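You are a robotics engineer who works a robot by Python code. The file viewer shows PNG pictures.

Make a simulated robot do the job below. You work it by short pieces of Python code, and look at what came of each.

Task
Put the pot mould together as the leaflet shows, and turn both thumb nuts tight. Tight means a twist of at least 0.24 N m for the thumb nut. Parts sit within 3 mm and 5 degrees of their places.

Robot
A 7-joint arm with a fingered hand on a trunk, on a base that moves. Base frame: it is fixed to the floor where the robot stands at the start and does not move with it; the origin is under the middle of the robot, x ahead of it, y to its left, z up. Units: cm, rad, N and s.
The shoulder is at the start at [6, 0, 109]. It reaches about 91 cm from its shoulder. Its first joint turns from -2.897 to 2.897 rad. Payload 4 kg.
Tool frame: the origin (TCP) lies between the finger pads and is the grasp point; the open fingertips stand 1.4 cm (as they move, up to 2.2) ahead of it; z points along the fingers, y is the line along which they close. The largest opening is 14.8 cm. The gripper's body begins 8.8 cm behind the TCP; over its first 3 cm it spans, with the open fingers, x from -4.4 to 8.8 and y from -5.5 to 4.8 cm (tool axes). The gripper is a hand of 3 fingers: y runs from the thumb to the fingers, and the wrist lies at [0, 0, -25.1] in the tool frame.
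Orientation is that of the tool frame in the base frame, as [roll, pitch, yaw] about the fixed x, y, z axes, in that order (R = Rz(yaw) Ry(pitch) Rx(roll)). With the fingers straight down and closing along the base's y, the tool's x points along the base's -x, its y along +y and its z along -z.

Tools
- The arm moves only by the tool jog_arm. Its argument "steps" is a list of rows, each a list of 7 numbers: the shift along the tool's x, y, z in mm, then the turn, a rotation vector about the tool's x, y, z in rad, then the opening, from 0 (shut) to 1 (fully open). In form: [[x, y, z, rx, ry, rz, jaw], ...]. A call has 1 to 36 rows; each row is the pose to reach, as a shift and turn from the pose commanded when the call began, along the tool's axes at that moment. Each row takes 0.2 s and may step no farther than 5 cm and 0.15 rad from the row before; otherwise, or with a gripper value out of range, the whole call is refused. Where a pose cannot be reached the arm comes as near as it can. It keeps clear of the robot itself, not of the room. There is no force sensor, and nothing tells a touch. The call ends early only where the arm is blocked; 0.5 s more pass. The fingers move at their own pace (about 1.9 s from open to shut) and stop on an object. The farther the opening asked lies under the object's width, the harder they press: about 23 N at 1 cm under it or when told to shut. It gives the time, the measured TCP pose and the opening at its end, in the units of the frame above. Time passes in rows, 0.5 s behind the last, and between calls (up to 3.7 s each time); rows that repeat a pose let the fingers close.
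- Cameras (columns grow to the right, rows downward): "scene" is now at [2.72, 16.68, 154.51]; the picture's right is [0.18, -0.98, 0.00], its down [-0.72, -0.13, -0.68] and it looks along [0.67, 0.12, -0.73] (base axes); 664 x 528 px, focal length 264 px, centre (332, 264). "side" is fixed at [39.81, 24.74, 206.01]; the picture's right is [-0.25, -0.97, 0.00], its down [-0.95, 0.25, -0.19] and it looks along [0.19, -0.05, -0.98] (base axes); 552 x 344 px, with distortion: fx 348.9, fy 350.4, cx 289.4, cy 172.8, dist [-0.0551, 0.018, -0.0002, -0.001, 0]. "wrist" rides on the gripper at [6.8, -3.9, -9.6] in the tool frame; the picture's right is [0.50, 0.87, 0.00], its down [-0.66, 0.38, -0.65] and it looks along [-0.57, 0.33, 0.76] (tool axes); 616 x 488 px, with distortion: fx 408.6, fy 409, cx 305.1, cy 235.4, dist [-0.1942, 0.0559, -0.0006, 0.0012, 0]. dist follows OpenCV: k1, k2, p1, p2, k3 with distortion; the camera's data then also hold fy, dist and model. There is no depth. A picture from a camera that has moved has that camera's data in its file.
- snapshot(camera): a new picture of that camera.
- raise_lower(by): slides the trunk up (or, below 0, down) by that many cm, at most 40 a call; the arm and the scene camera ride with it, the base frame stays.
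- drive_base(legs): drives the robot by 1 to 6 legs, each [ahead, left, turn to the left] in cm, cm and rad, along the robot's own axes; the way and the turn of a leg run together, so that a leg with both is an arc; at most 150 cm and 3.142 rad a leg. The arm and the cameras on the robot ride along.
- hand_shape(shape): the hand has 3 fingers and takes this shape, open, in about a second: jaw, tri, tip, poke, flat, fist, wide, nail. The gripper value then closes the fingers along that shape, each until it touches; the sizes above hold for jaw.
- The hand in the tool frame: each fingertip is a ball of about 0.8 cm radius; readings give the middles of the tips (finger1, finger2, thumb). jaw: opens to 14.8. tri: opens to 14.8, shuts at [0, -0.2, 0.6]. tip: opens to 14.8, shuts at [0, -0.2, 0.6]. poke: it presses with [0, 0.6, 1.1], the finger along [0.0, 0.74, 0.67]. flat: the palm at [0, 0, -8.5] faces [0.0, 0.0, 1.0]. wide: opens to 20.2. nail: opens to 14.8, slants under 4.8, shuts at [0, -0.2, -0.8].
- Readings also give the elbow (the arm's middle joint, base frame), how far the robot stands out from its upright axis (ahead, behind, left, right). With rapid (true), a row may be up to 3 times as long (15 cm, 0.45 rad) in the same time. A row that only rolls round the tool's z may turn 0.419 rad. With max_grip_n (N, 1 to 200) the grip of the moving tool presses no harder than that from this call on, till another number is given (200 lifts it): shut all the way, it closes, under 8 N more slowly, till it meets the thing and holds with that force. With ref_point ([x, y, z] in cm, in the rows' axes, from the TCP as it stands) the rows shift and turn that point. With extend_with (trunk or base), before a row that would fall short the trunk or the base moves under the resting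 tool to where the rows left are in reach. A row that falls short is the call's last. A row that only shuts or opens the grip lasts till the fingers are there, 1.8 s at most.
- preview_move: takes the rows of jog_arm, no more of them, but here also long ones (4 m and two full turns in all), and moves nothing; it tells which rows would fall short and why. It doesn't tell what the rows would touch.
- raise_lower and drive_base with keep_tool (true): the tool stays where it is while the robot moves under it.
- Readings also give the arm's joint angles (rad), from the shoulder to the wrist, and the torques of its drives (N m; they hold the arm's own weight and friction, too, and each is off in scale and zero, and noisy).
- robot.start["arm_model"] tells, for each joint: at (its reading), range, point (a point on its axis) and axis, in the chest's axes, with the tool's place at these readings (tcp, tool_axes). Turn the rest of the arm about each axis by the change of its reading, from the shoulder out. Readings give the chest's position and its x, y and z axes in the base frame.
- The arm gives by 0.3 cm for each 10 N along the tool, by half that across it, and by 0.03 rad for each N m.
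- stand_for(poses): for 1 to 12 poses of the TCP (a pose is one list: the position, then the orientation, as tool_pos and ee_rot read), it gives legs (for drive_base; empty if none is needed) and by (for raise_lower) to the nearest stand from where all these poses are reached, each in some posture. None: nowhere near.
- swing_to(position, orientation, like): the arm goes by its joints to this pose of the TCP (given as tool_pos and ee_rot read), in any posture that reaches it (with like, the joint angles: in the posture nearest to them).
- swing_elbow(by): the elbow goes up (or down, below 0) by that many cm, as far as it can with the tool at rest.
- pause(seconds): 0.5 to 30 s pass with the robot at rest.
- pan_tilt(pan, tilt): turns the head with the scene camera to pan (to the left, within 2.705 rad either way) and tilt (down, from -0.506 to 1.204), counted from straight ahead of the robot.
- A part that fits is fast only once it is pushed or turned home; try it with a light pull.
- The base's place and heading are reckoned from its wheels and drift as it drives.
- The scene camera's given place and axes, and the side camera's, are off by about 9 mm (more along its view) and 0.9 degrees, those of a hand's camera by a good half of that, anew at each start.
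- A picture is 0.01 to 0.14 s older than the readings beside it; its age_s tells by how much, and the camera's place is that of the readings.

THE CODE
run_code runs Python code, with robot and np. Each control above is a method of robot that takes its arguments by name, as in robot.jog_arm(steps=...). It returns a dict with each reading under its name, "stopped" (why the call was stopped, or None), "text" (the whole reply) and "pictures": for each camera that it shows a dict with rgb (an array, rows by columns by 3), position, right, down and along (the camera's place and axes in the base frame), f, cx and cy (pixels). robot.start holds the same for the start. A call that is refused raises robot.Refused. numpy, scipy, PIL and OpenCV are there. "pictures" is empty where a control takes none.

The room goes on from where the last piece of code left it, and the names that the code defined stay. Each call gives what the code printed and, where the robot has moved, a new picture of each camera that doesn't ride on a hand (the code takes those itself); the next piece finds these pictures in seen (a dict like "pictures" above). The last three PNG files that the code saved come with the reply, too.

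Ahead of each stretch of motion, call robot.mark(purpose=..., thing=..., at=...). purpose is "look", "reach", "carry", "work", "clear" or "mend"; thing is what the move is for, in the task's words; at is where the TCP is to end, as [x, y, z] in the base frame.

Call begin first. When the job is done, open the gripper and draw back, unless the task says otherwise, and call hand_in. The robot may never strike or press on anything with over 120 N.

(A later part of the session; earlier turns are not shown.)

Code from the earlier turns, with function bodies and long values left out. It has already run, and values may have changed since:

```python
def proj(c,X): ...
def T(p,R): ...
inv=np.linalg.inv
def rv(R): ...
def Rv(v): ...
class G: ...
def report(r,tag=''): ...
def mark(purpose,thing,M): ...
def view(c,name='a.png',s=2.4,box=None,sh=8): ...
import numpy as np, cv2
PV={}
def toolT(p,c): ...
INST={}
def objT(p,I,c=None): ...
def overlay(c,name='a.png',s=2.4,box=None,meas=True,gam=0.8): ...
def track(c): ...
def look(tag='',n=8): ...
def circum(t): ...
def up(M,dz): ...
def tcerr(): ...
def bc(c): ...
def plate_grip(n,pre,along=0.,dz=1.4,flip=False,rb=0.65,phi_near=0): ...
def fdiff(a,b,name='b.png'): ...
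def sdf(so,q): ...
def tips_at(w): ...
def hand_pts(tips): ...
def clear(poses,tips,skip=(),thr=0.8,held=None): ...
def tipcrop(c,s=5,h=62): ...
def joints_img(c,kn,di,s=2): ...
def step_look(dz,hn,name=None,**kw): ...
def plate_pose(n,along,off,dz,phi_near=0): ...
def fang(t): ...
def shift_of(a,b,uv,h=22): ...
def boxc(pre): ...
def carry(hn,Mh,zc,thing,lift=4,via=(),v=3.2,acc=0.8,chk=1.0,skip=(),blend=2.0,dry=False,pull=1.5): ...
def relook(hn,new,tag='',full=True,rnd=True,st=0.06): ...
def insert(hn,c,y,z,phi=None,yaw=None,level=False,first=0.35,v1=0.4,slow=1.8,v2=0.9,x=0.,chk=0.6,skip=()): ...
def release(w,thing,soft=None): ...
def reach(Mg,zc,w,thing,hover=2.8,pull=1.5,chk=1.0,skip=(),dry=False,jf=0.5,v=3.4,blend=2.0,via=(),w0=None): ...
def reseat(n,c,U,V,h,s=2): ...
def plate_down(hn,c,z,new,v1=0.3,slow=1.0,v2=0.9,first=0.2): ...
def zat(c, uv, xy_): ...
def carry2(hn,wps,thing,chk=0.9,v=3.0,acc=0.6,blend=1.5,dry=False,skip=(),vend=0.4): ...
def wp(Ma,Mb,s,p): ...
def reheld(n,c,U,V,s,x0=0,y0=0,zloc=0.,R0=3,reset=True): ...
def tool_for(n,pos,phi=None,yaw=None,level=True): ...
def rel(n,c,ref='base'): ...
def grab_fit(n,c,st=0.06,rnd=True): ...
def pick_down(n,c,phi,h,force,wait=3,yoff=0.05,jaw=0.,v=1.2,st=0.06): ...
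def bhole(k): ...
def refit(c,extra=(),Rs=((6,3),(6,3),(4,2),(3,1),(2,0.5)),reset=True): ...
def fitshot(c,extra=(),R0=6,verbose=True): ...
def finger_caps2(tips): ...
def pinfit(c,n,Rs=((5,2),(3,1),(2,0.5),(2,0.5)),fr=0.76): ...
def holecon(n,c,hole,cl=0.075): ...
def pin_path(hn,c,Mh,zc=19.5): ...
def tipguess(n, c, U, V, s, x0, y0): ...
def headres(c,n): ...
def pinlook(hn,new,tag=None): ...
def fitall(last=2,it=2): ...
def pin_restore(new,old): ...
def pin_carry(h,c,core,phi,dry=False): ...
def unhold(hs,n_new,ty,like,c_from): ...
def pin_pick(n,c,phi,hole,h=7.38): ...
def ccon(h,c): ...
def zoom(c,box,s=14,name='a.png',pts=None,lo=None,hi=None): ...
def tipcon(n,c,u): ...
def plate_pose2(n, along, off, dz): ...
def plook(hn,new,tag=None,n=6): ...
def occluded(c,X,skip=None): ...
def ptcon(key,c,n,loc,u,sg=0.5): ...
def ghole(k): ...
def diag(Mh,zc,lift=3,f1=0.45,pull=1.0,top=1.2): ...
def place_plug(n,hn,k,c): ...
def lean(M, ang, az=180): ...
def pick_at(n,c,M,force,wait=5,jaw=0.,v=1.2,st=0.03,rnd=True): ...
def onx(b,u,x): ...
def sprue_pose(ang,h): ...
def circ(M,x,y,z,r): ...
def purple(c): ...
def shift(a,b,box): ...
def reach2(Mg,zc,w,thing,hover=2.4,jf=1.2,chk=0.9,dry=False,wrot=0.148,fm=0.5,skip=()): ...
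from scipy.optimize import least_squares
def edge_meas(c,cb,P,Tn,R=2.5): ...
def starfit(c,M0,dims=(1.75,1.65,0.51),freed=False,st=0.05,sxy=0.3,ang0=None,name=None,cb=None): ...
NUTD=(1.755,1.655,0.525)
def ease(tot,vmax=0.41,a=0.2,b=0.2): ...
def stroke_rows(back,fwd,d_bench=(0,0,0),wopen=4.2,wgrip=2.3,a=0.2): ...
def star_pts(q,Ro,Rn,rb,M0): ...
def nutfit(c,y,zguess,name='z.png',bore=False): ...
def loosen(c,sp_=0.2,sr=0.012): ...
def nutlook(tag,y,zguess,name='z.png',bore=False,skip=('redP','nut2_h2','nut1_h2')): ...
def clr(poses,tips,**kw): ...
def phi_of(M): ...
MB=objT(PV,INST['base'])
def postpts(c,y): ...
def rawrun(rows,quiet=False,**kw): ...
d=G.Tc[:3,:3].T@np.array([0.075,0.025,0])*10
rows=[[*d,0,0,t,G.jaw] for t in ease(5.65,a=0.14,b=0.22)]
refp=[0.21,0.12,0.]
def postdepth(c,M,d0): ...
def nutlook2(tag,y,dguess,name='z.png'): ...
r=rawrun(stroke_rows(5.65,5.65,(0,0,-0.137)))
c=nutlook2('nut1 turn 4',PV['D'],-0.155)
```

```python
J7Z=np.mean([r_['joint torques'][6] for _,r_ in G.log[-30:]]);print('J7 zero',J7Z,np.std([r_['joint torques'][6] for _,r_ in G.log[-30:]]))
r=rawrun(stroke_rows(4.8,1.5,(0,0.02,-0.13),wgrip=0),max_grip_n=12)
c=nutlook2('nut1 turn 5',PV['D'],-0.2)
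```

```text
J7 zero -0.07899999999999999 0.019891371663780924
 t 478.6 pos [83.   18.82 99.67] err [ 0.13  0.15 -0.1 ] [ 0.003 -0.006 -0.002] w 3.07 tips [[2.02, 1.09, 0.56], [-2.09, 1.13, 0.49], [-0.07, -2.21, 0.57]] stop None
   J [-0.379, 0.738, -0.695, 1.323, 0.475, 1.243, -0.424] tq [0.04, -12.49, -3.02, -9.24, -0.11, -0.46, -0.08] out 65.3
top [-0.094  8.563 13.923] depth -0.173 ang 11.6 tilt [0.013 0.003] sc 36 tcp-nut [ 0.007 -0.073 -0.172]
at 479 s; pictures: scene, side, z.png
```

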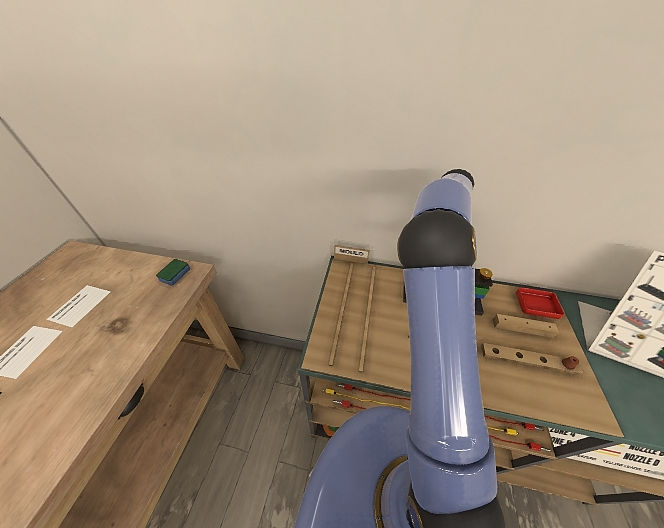

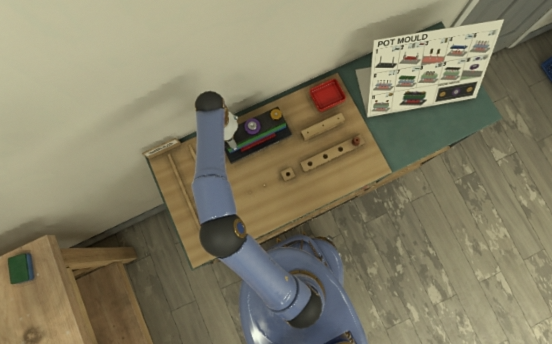

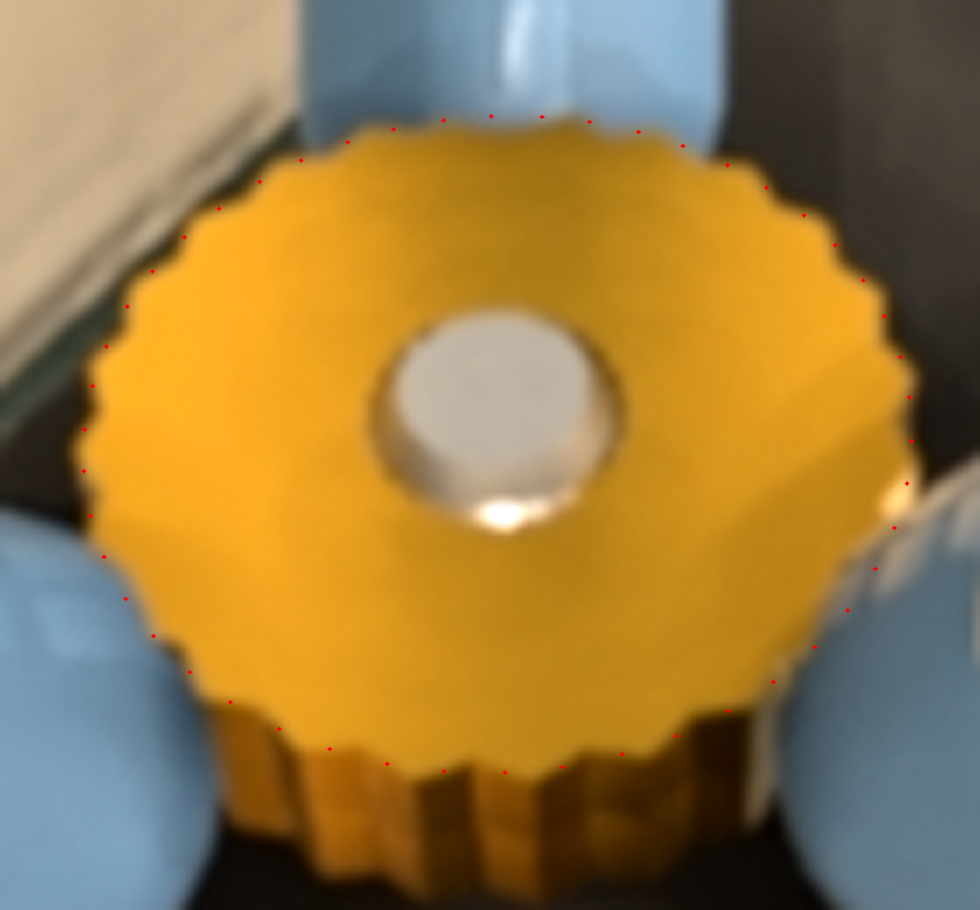

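```python
def step(a,n=2):
    r=rawrun([[0,0,0,0,0,a*(i+1)/n,G.jaw] for i in range(n)],quiet=True)
    e=rv(inv(G.Tc)[:3,:3]@Tm_of(r)[:3,:3]) if 'Tm_of' in globals() else None
    tq=r['joint torques'][6]-J7Z;print('t %.1f J7 %.3f twist %.2f'%(r['time_s'],r['joint angles'][6],tq),r['joint torques'],r['fingertips']);return tq
tot=0
while tot<2.4:
    tq=step(0.45);tot+=0.45
    if tq>0.07: break
c=nutlook2('nut1 turn 5b',PV['D'],-0.2);overlay(c,'ov.png',2)
```

```text
t 479.5 J7 -0.007 twist 0.01 [0.19, -13.02, -3.65, -8.69, -0.24, -0.44, -0.07] [[1.93, 1.09, 0.65], [-2.0, 1.03, 0.62], [0.02, -2.31, 0.58]]
t 480.4 J7 0.407 twist -0.00 [-0.2, -13.1, -3.9, -8.54, -0.1, -0.46, -0.08] [[1.93, 1.09, 0.65], [-2.0, 1.03, 0.62], [0.02, -2.31, 0.58]]
t 481.2 J7 0.806 twist -0.01 [-0.43, -12.95, -4.47, -8.49, 0.13, -0.43, -0.09] [[1.93, 1.09, 0.65], [-2.0, 1.03, 0.62], [-0.04, -2.23, 0.68]]
t 482.2 J7 1.216 twist 0.03 [-0.41, -12.53, -4.92, -8.16, 0.04, -0.15, -0.05] [[2.0, 0.99, 0.67], [-2.02, 1.05, 0.5], [-0.04, -2.23, 0.68]]
t 483.7 J7 1.632 twist 0.02 [-0.3, -12.89, -5.35, -6.65, -0.3, 0.28, -0.06] [[1.86, 1.14, 0.63], [-2.02, 1.05, 0.5], [-0.04, -2.23, 0.68]]
t 484.6 J7 2.044 twist 0.06 [0.18, -12.81, -6.22, -6.6, -0.51, 0.35, -0.02] [[2.0, 0.95, 0.62], [-1.9, 1.09, 0.56], [0.02, -2.29, 0.72]]
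top [ 0.048  8.443 13.826] depth -0.252 ang 11.7 tilt [ 0.002 -0.001] sc 36 tcp-nut [-0.063  0.05  -0.039]
at 485 s; pictures: scene, side, z.png, ov.png
```

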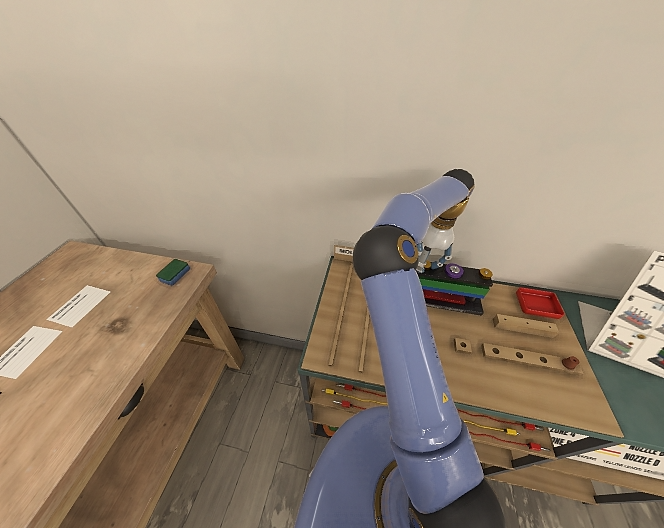

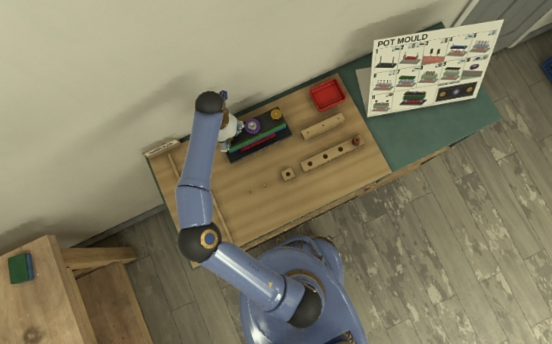

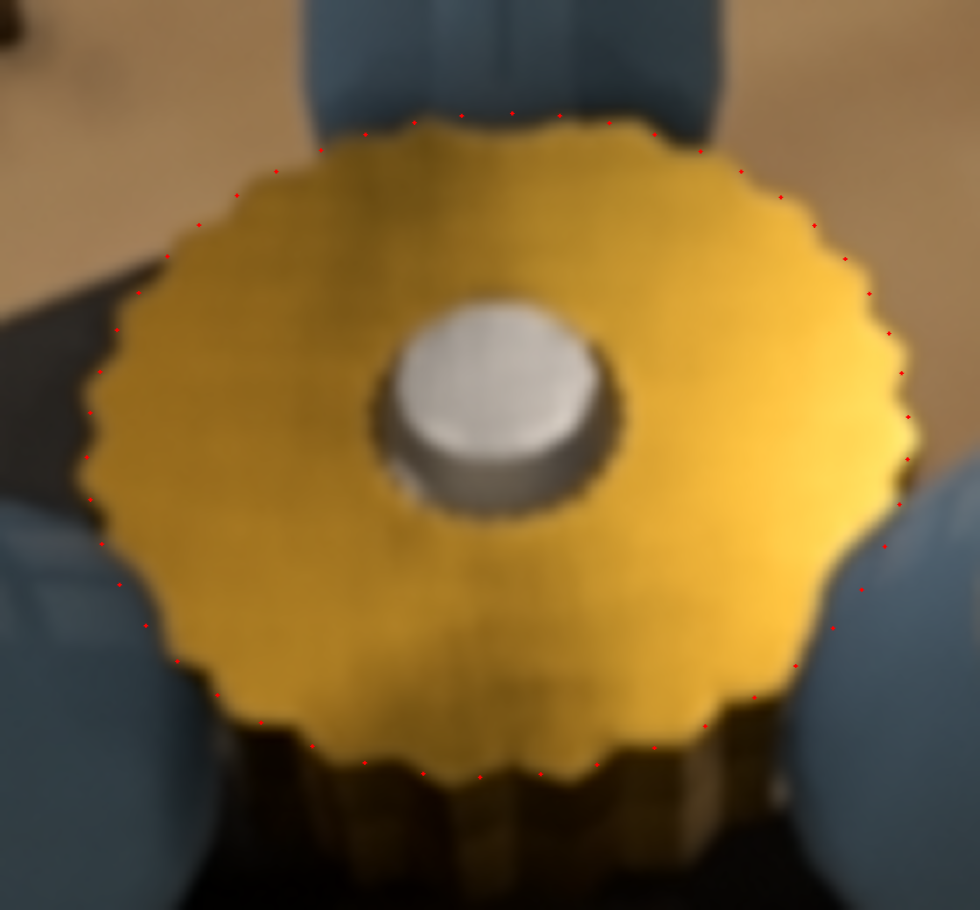

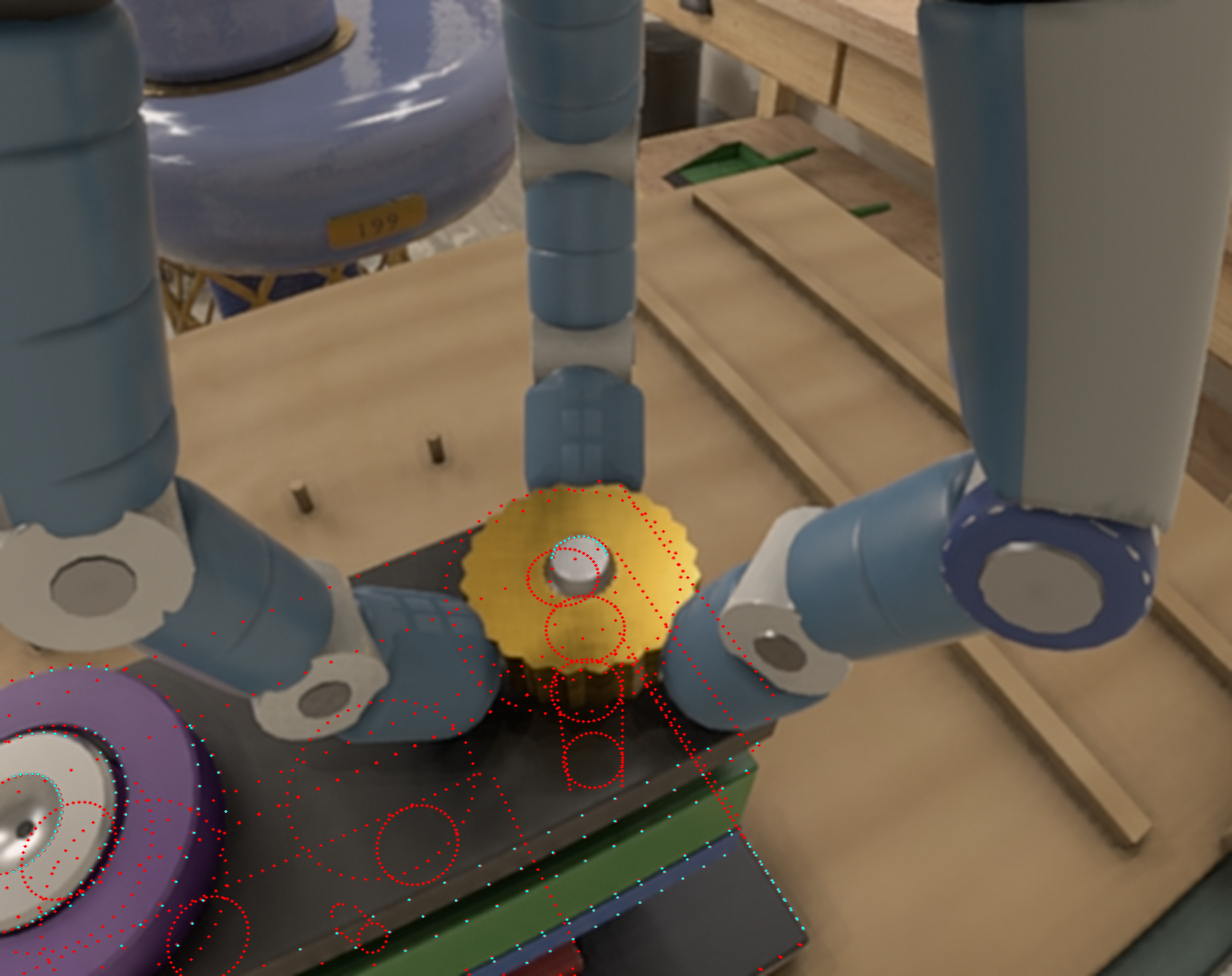

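```python
for k in range(3):
    tq=step(0.25)
    if tq>0.3: break
c=nutlook2('nut1 turn 5c',PV['D'],-0.26);print(G.last["joints allow a turn about the tool's z of"])
```

```text
t 485.4 J7 2.276 twist 0.12 [-0.09, -12.7, -6.61, -5.98, -0.41, 0.55, 0.04] [[2.0, 0.95, 0.62], [-1.9, 1.09, 0.56], [0.01, -2.23, 0.5]]
t 486.2 J7 2.520 twist 0.14 [-0.2, -12.35, -6.25, -5.41, -0.39, 0.73, 0.06] [[2.0, 0.82, 0.6], [-1.9, 1.09, 0.56], [0.01, -2.23, 0.5]]
t 486.9 J7 2.745 twist 0.22 [0.01, -12.29, -6.48, -4.89, -0.5, 0.43, 0.14] [[2.0, 0.82, 0.6], [-1.9, 1.09, 0.56], [0.01, -2.23, 0.5]]
top [ 0.043  8.49  13.696] depth -0.267 ang 7.6 tilt [0.006 0.004] sc 34 tcp-nut [ 0.004  0.026 -0.007]
[0.349, -6.283]
at 487 s; pictures: scene, side, z.png
```

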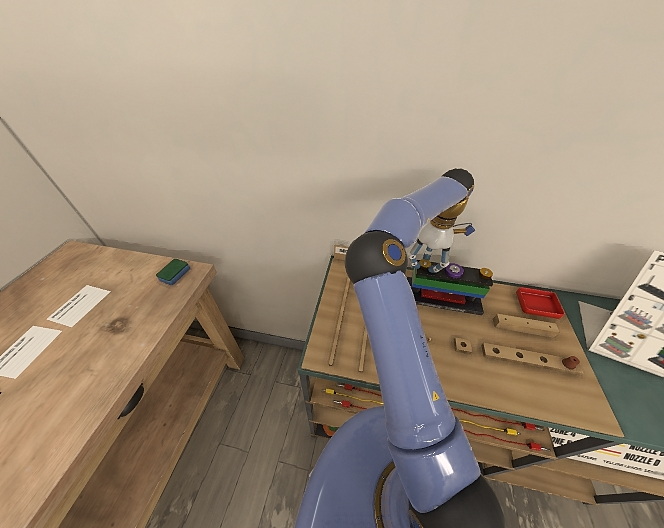

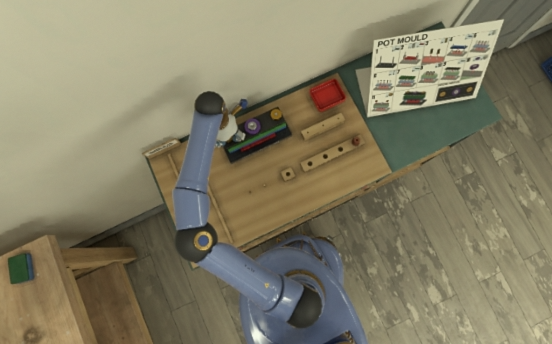

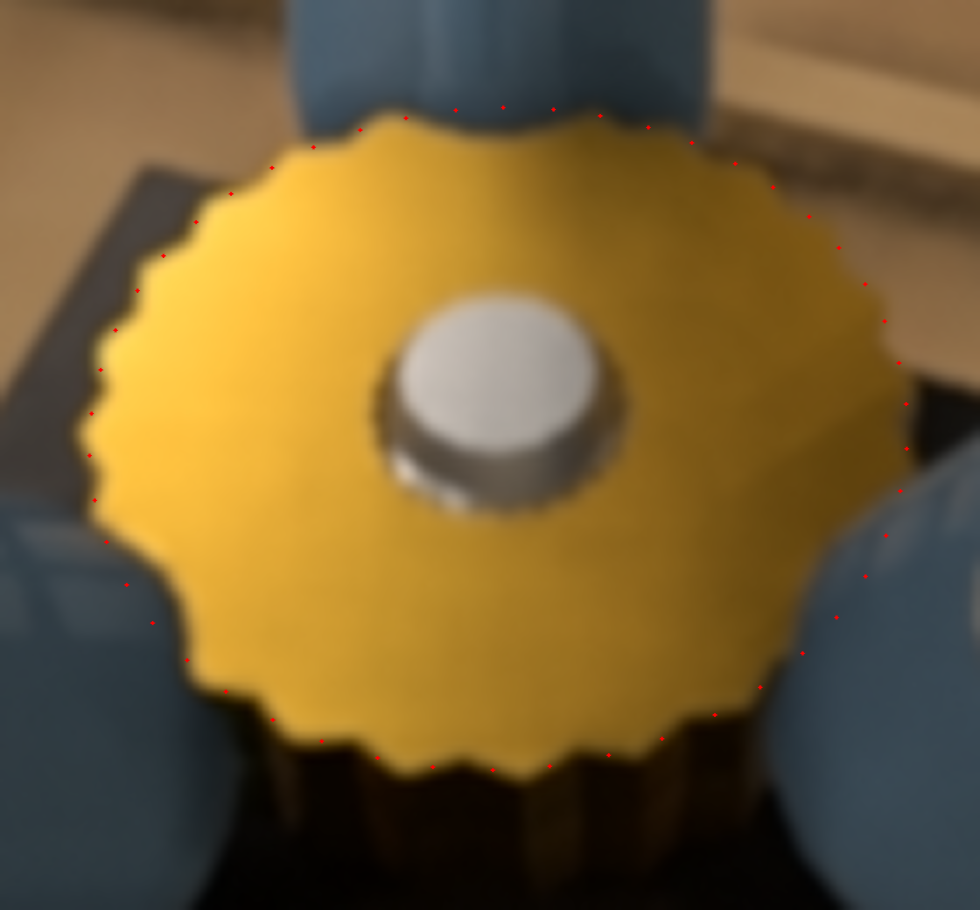

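```python
r=rawrun(stroke_rows(1.8,0.5,(0,0,-0.02),wgrip=0,a=0.15),max_grip_n=18);print('twist',r['joint torques'][6]-J7Z)
c=nutlook2('nut1 turn 6',PV['D'],-0.27);overlay(c,'ov.png',2)
```

```text
t 491.2 pos [83.05 18.73 99.79] err [0.17 0.06 0.04] [-0.    -0.001  0.003] w 2.9 tips [[1.97, 0.59, 0.38], [-1.63, 1.53, 0.46], [-0.02, -2.18, 0.63]] stop None
   J [-0.559, 0.908, -1.105, 1.316, 0.801, 1.381, 1.536] tq [-0.28, -12.14, -4.69, -5.61, -0.25, 1.04, 0.03] out 71.3
twist 0.10899999999999999
top [ 0.042  8.481 13.747] depth -0.264 ang 4.5 tilt [-0.006 -0.003] sc 32 tcp-nut [ 0.02   0.002 -0.028]
at 491 s; pictures: scene, side, z.png, ov.png
```

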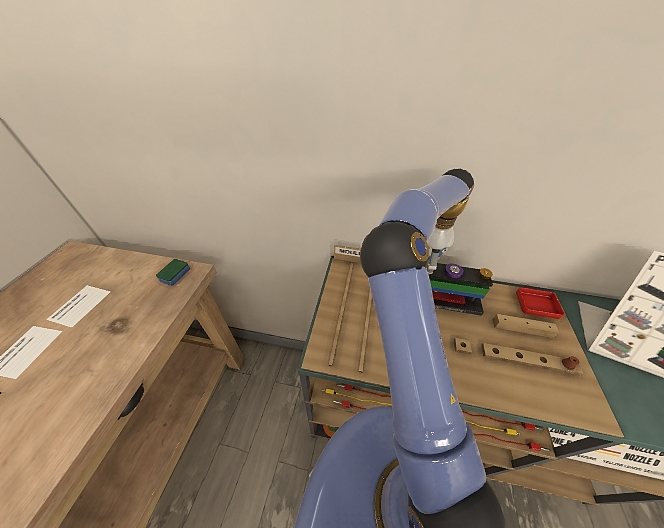

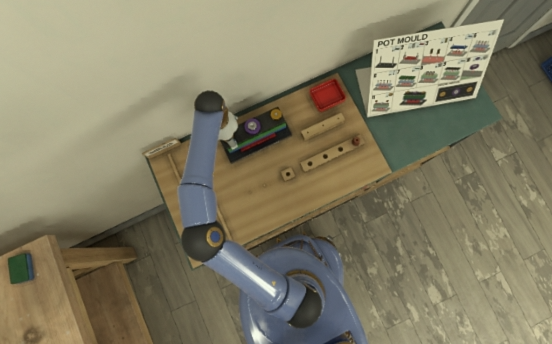

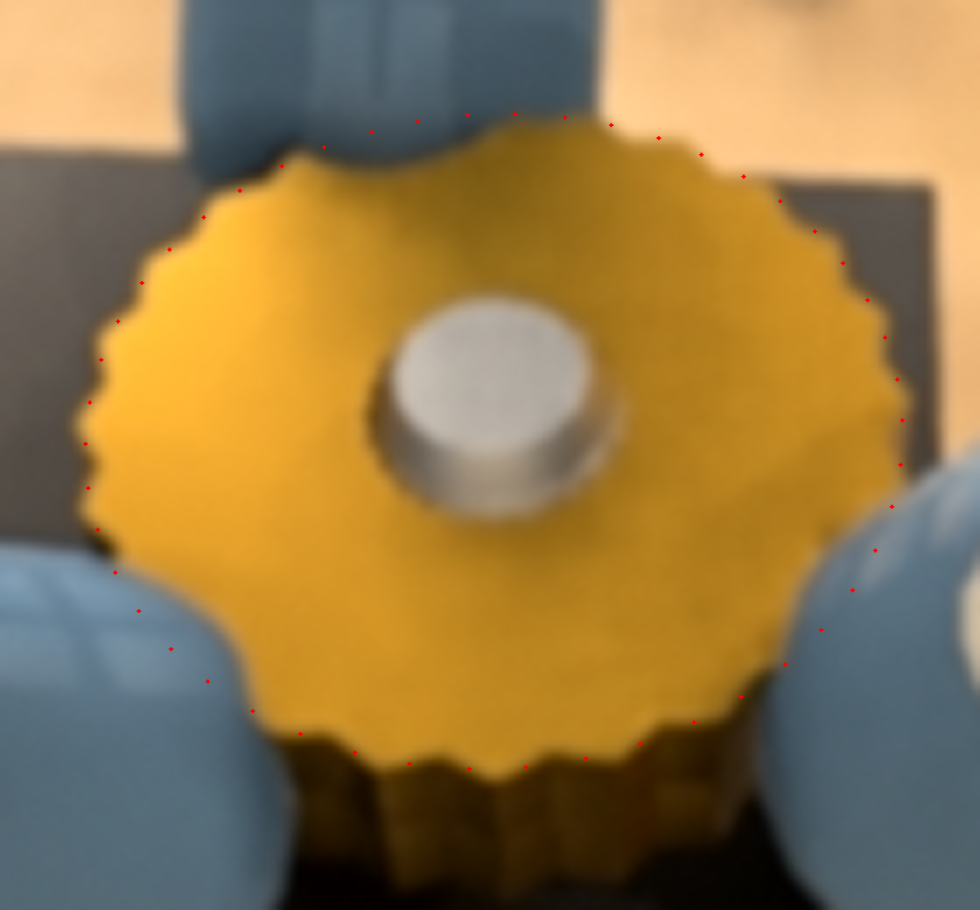

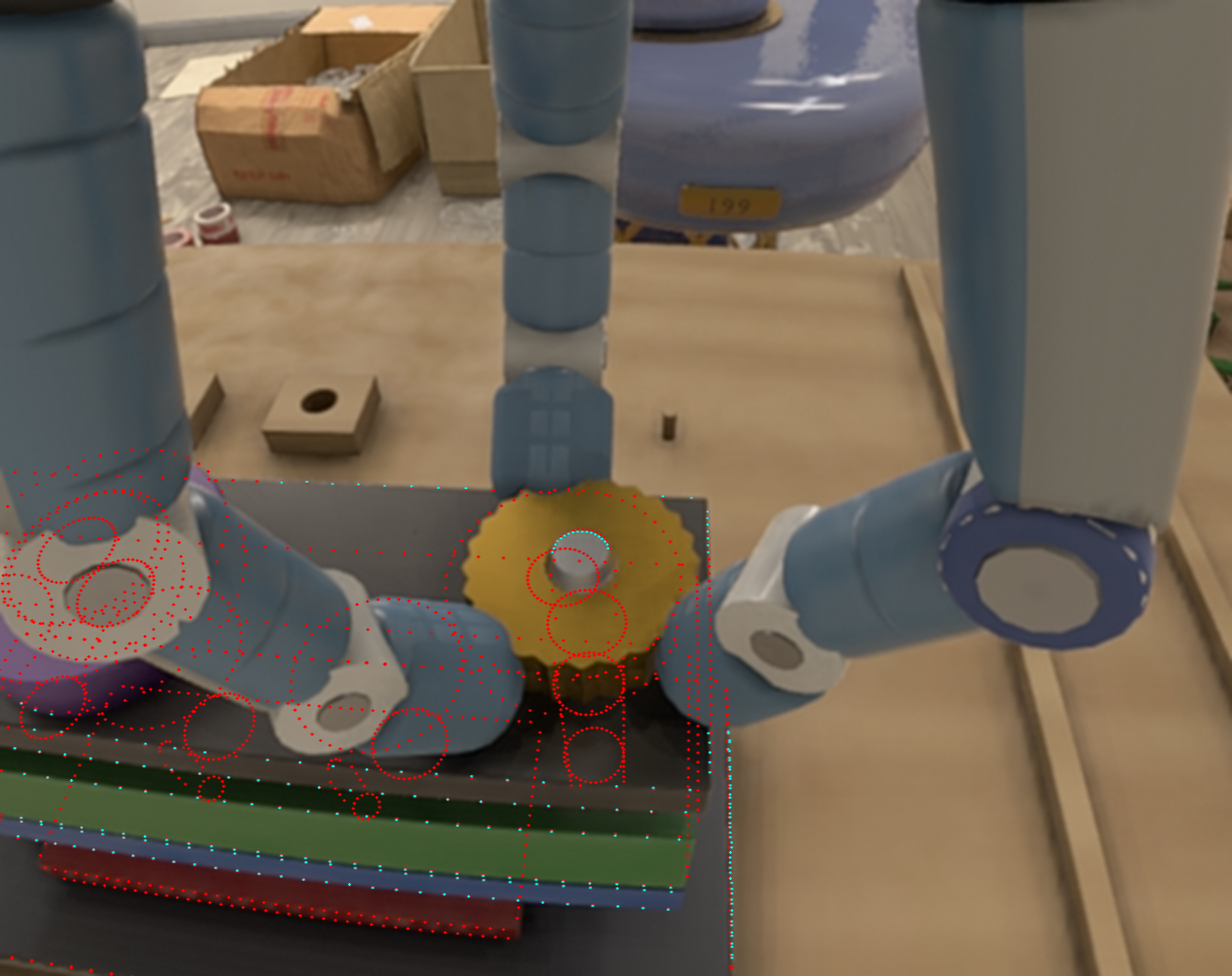

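```python
def tipaz(r): return [round(np.degrees(np.arctan2(t[1],t[0]))) for t in r['fingertips']]
def tstep(a,tag,dg=-0.27,n=2,name=None):
    r=rawrun([[0,0,0,0,0,a*(i+1)/n,G.jaw] for i in range(n)],quiet=True);tq=r['joint torques'][6]-J7Z
    print('t %.1f J7 %.3f twist %.2f'%(r['time_s'],r['joint angles'][6],tq),r['joint torques'],tipaz(r),r['grip_width'])
    c=nutlook2(tag,0,dg,name=name);return tq,c
for k in range(2):
    tq,c=tstep(0.2,'nut1 tight %d'%k,name='z.png')
    if tq>0.34: break
view(c,'ov.png',2)
```

```text
t 492.1 J7 1.719 twist 0.24 [-1.25, -11.97, -3.92, -5.27, -0.12, 2.27, 0.16] [22, 141, -91] 2.85
top [ 0.     8.466 13.688] depth -0.271 ang 11.1 tilt [-0.     0.004] sc 30 tcp-nut [ 0.107 -0.153  0.03 ]
t 493.0 J7 1.909 twist 0.19 [-1.9, -12.98, -4.28, -6.99, 0.77, 0.61, 0.11] [83, 147, -90] 2.93
top [ 0.037  8.439 13.769] depth -0.272 ang 0.1 tilt [0.003 0.   ] sc 35 tcp-nut [-0.063 -0.197  0.044]
at 493 s; pictures: scene, side, z.png, ov.png
```

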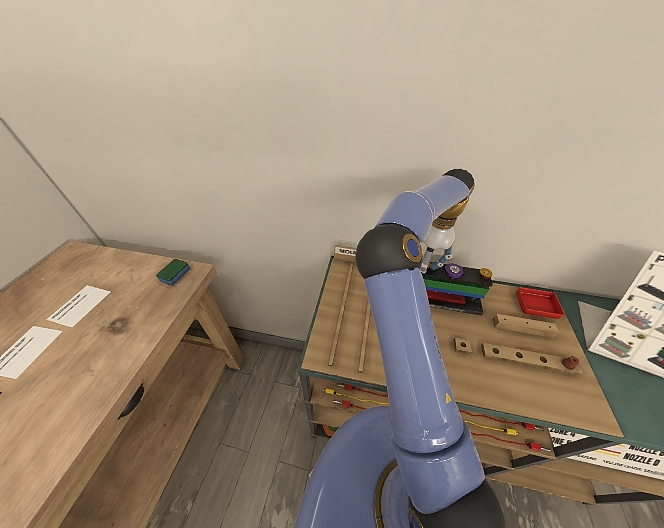

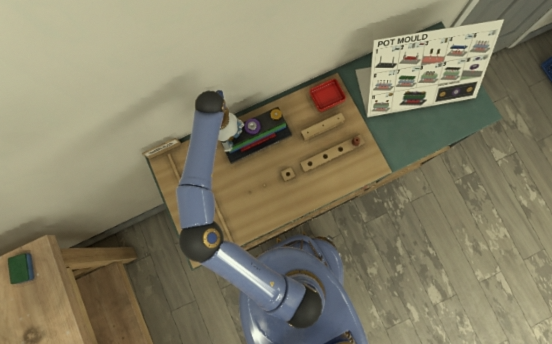

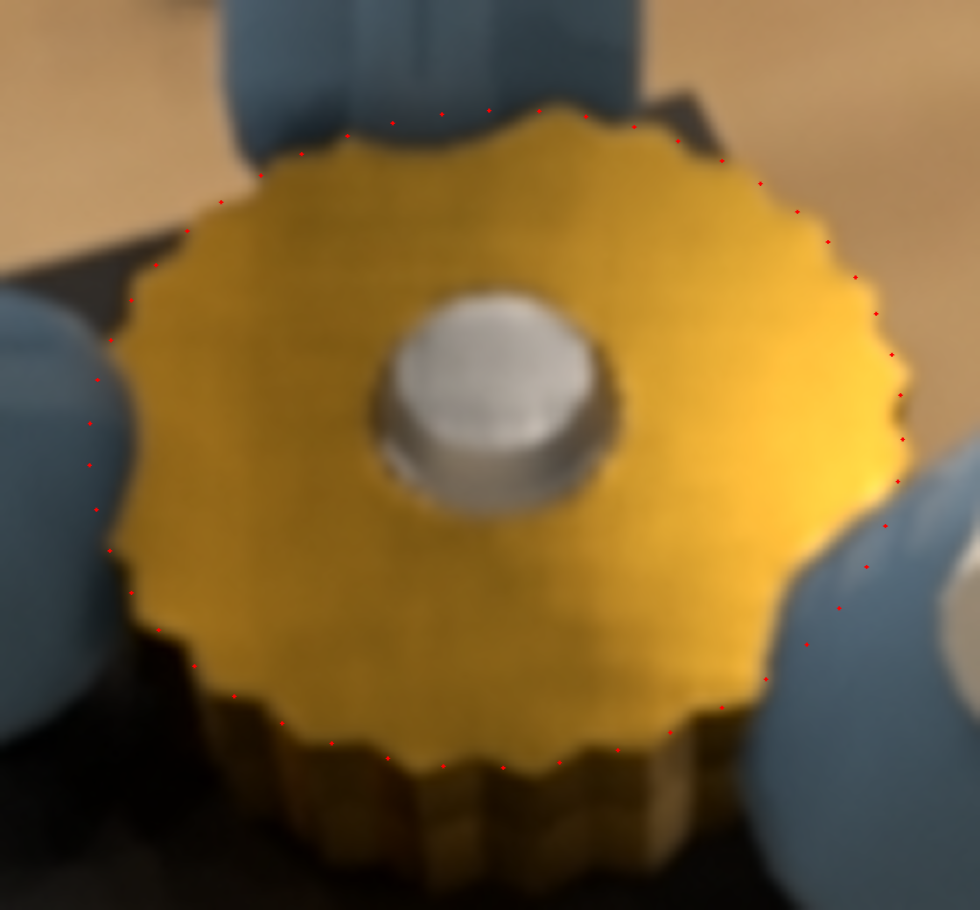

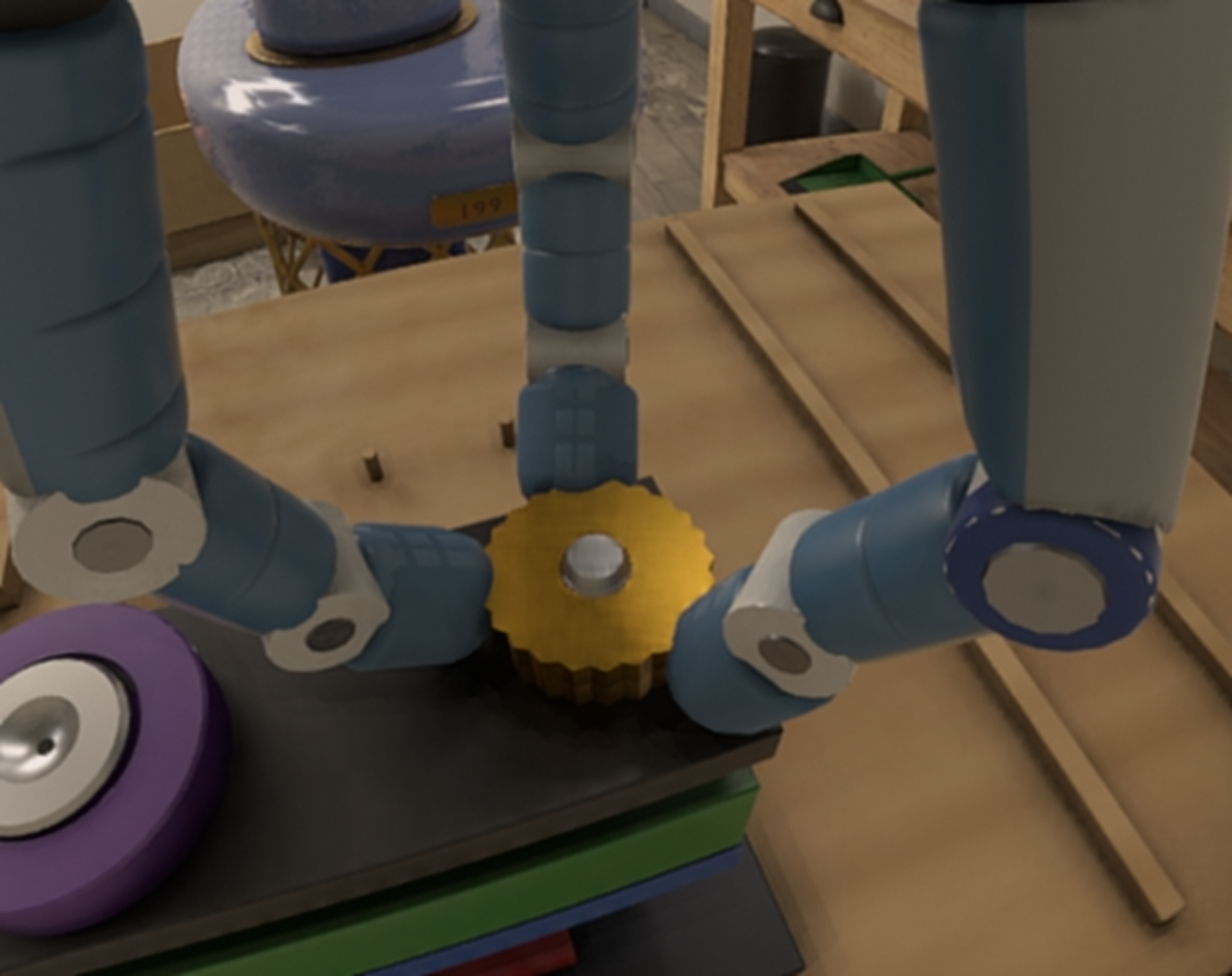

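```python
G.FR0=G.FR
for s_ in G.shots[-4:]: track(s_)
overlay(c,'ov.png',2)
for _,r_ in G.log[-14:]: print(r_['time_s'],r_['joint torques'],r_['fingertips'],r_['grip_width'])
```

```text
185 nut1 turn 5c tool [83.07 18.92 99.67] -Tc [ 0.2   0.25 -0.1 ] [ 0.7 -4.6  6.3] -Tm [0.11 0.1  0.02]
186 nut1 turn 6 tool [83.08 18.89 99.7 ] -Tc [ 0.21  0.22 -0.05] [-1.2 -1.3  3.3] -Tm [ 0.04  0.16 -0.09]
187 nut1 tight 0 tool [83.13 18.72 99.7 ] -Tc [ 0.26  0.05 -0.05] [-0.6 -6.2  3.4] -Tm [ 0.09  0.11 -0.07]
188 nut1 tight 1 tool [82.99 18.65 99.8 ] -Tc [ 0.12 -0.02  0.04] [-4.7 -1.7  3.9] -Tm [ 0.21  0.14 -0.03]
472.1 [-0.39, -12.86, -6.11, -7.23, 0.26, -0.4, -0.05] [[1.88, 1.19, 0.47], [-2.09, 1.13, 0.49], [-0.07, -2.21, 0.57]] 3.09
478.6 [0.04, -12.49, -3.02, -9.24, -0.11, -0.46, -0.08] [[2.02, 1.09, 0.56], [-2.09, 1.13, 0.49], [-0.07, -2.21, 0.57]] 3.07
479.5 [0.19, -13.02, -3.65, -8.69, -0.24, -0.44, -0.07] [[1.93, 1.09, 0.65], [-2.0, 1.03, 0.62], [0.02, -2.31, 0.58]] 3.08
480.4 [-0.2, -13.1, -3.9, -8.54, -0.1, -0.46, -0.08] [[1.93, 1.09, 0.65], [-2.0, 1.03, 0.62], [0.02, -2.31, 0.58]] 2.99
481.2 [-0.43, -12.95, -4.47, -8.49, 0.13, -0.43, -0.09] [[1.93, 1.09, 0.65], [-2.0, 1.03, 0.62], [-0.04, -2.23, 0.68]] 2.99
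482.2 [-0.41, -12.53, -4.92, -8.16, 0.04, -0.15, -0.05] [[2.0, 0.99, 0.67], [-2.02, 1.05, 0.5], [-0.04, -2.23, 0.68]] 3.09
483.7 [-0.3, -12.89, -5.35, -6.65, -0.3, 0.28, -0.06] [[1.86, 1.14, 0.63], [-2.02, 1.05, 0.5], [-0.04, -2.23, 0.68]] 3.03
484.6 [0.18, -12.81, -6.22, -6.6, -0.51, 0.35, -0.02] [[2.0, 0.95, 0.62], [-1.9, 1.09, 0.56], [0.02, -2.29, 0.72]] 3.04
485.4 [-0.09, -12.7, -6.61, -5.98, -0.41, 0.55, 0.04] [[2.0, 0.95, 0.62], [-1.9, 1.09, 0.56], [0.01, -2.23, 0.5]] 3.08
486.2 [-0.2, -12.35, -6.25, -5.41, -0.39, 0.73, 0.06] [[2.0, 0.82, 0.6], [-1.9, 1.09, 0.56], [0.01, -2.23, 0.5]] 3.08
486.9 [0.01, -12.29, -6.48, -4.89, -0.5, 0.43, 0.14] [[2.0, 0.82, 0.6], [-1.9, 1.09, 0.56], [0.01, -2.23, 0.5]] 3.08
491.2 [-0.28, -12.14, -4.69, -5.61, -0.25, 1.04, 0.03] [[1.97, 0.59, 0.38], [-1.63, 1.53, 0.46], [-0.02, -2.18, 0.63]] 2.9
492.1 [-1.25, -11.97, -3.92, -5.27, -0.12, 2.27, 0.16] [[1.8, 0.72, 0.47], [-1.69, 1.38, 0.46], [-0.02, -2.18, 0.63]] 2.85
493.0 [-1.9, -12.98, -4.28, -6.99, 0.77, 0.61, 0.11] [[0.23, 1.99, 0.13], [-1.78, 1.15, 0.56], [0.01, -2.41, 0.6]] 2.93
at 493 s; pictures: ov.png
```

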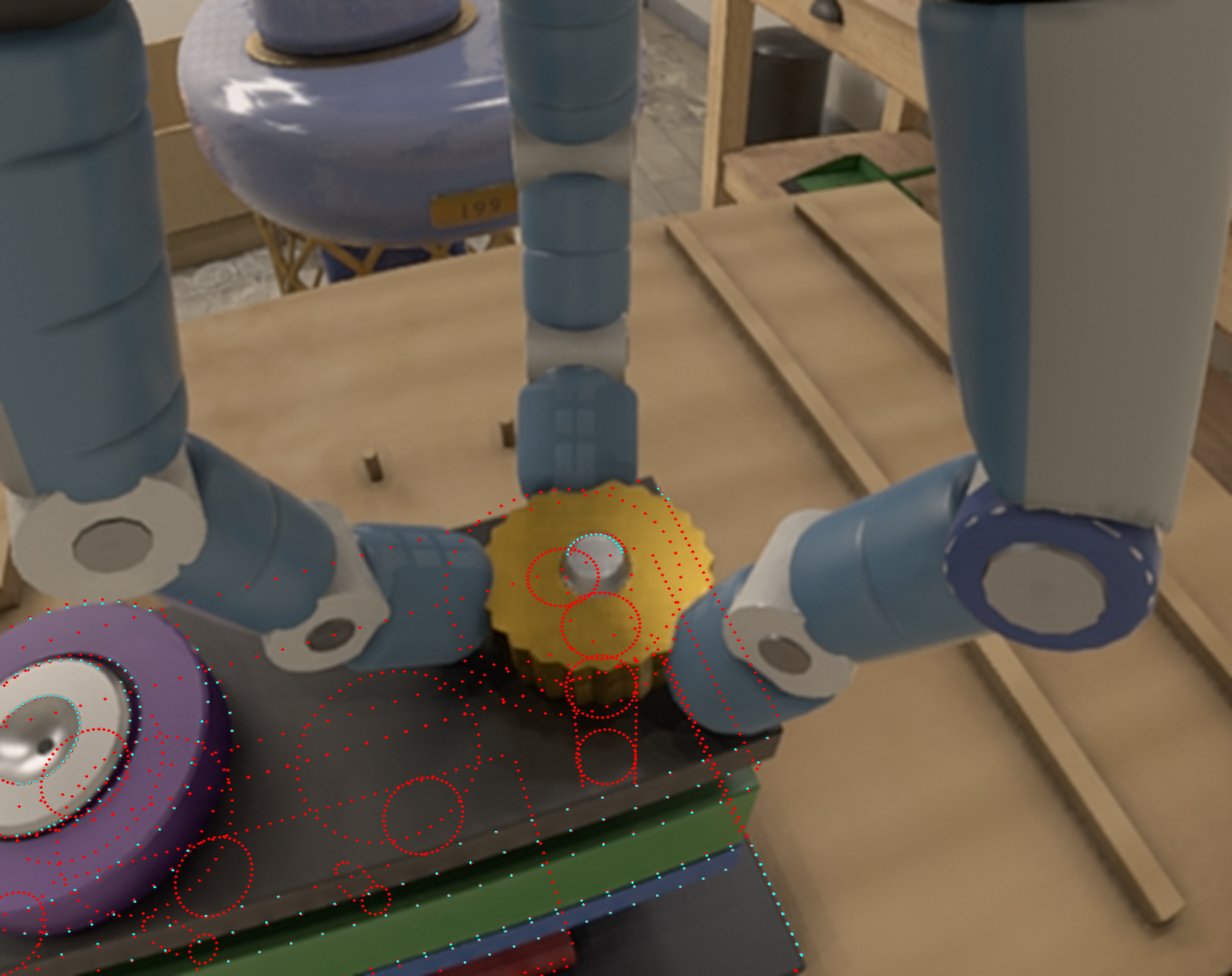

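```python
mark('work','thumb nut',G.Tc)
rows=stroke_rows(1.5,0.0,(0,0,-0.04),wgrip=0)
rows+=[rows[-1][:5]+[rows[-1][5]+t,0.] for t in (0.0,0.1,0.22,0.34)]
r=rawrun(rows,max_grip_n=12);print('twist',r['joint torques'][6]-J7Z,tipaz(r))
c=nutlook2('nut1 tight 2',0,-0.27);view(c,'ov.png',2)
```

```text
t 497.5 pos [82.78 18.9  99.75] err [-0.09  0.23  0.04] [-0.    -0.001  0.009] w 2.87 tips [[2.18, 0.8, 0.52], [-1.72, 1.4, 0.47], [-0.02, -2.09, 0.65]] stop None
   J [-0.508, 0.836, -0.965, 1.323, 0.682, 1.323, 0.831] tq [1.15, -12.55, -5.46, -7.96, -0.43, -0.8, 0.19] out 68.3
twist 0.269 [20, 141, -91]
top [ 0.044  8.526 13.813] depth -0.276 ang 0.6 tilt [-0.  0.] sc 37 tcp-nut [-0.193  0.035 -0.025]
at 497 s; pictures: scene, side, z.png, ov.png
```

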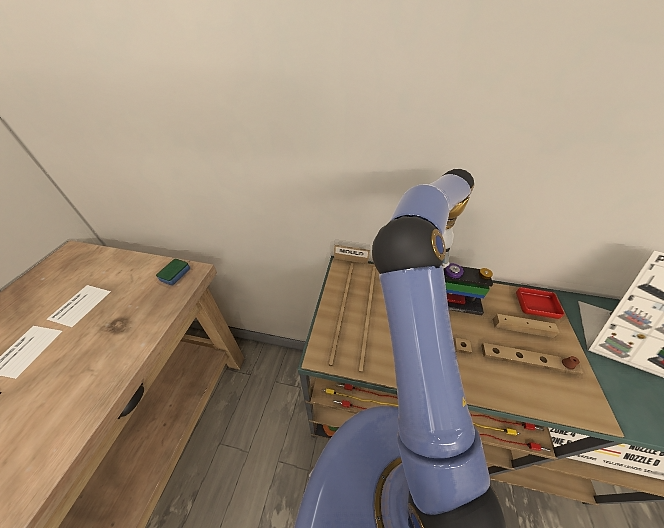

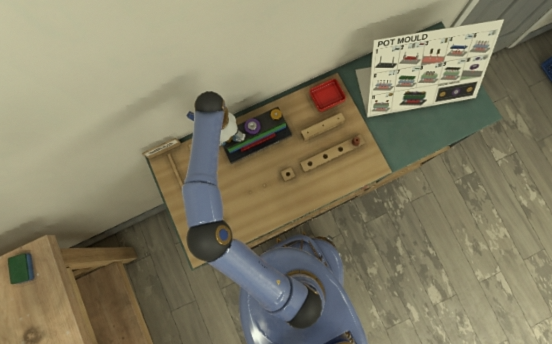

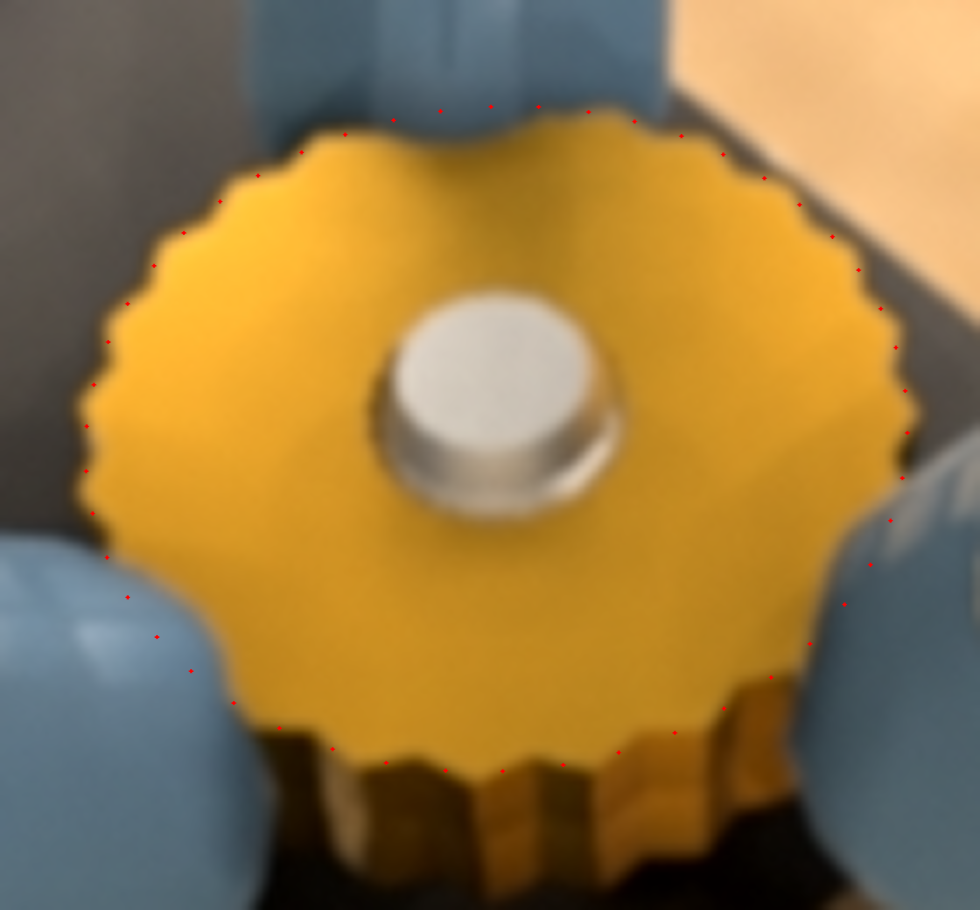

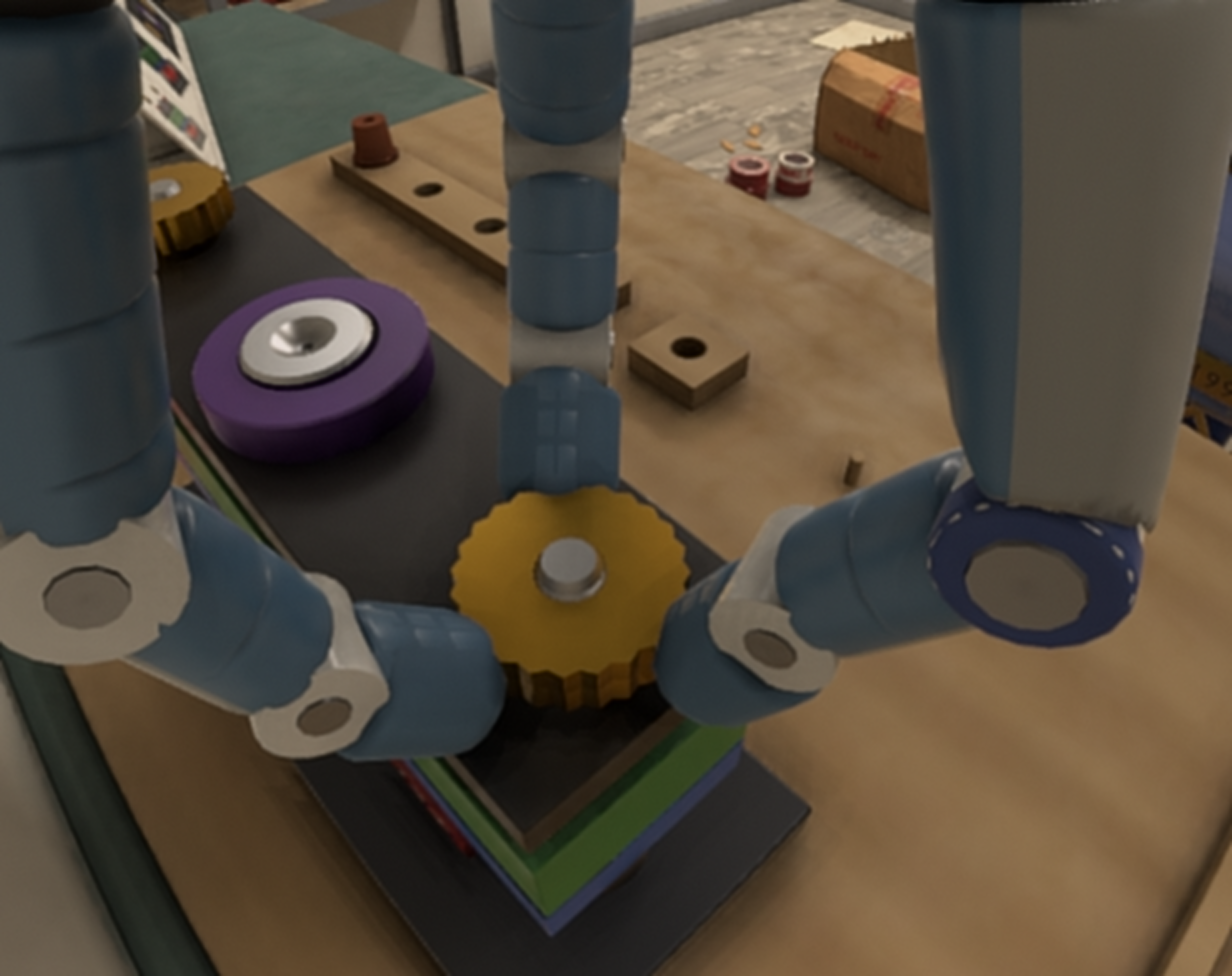

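```python
for k in range(3):
    tq,c=tstep(0.12,'nut1 tight %d'%(3+k),n=1,name='z.png')
    if tq>0.35 or abs(tipaz(G.last)[0]-25)>20: break
```

```text
t 498.2 J7 0.942 twist 0.25 [0.69, -11.06, -4.97, -4.54, -0.97, 1.0, 0.17] [19, 139, -91] 2.83
top [ 0.038  8.512 13.799] depth -0.269 ang 0.4 tilt [-0.003 -0.004] sc 34 tcp-nut [-0.04  0.08 -0.  ]
t 498.9 J7 1.052 twist 0.19 [1.16, -12.59, -5.86, -5.87, -0.88, 0.02, 0.11] [34, 160, -91] 2.86
top [ 0.049  8.502 13.792] depth -0.270 ang 0.0 tilt [-0.001  0.002] sc 35 tcp-nut [-0.047  0.184  0.   ]
t 499.4 J7 1.161 twist 0.18 [0.85, -12.8, -6.3, -6.6, -0.59, -0.72, 0.1] [34, 155, -91] 2.82
top [ 0.044  8.508 13.674] depth -0.276 ang 13.9 tilt [-0.001  0.001] sc 37 tcp-nut [-0.133  0.082  0.038]
at 499 s; pictures: scene, side, z.png
```

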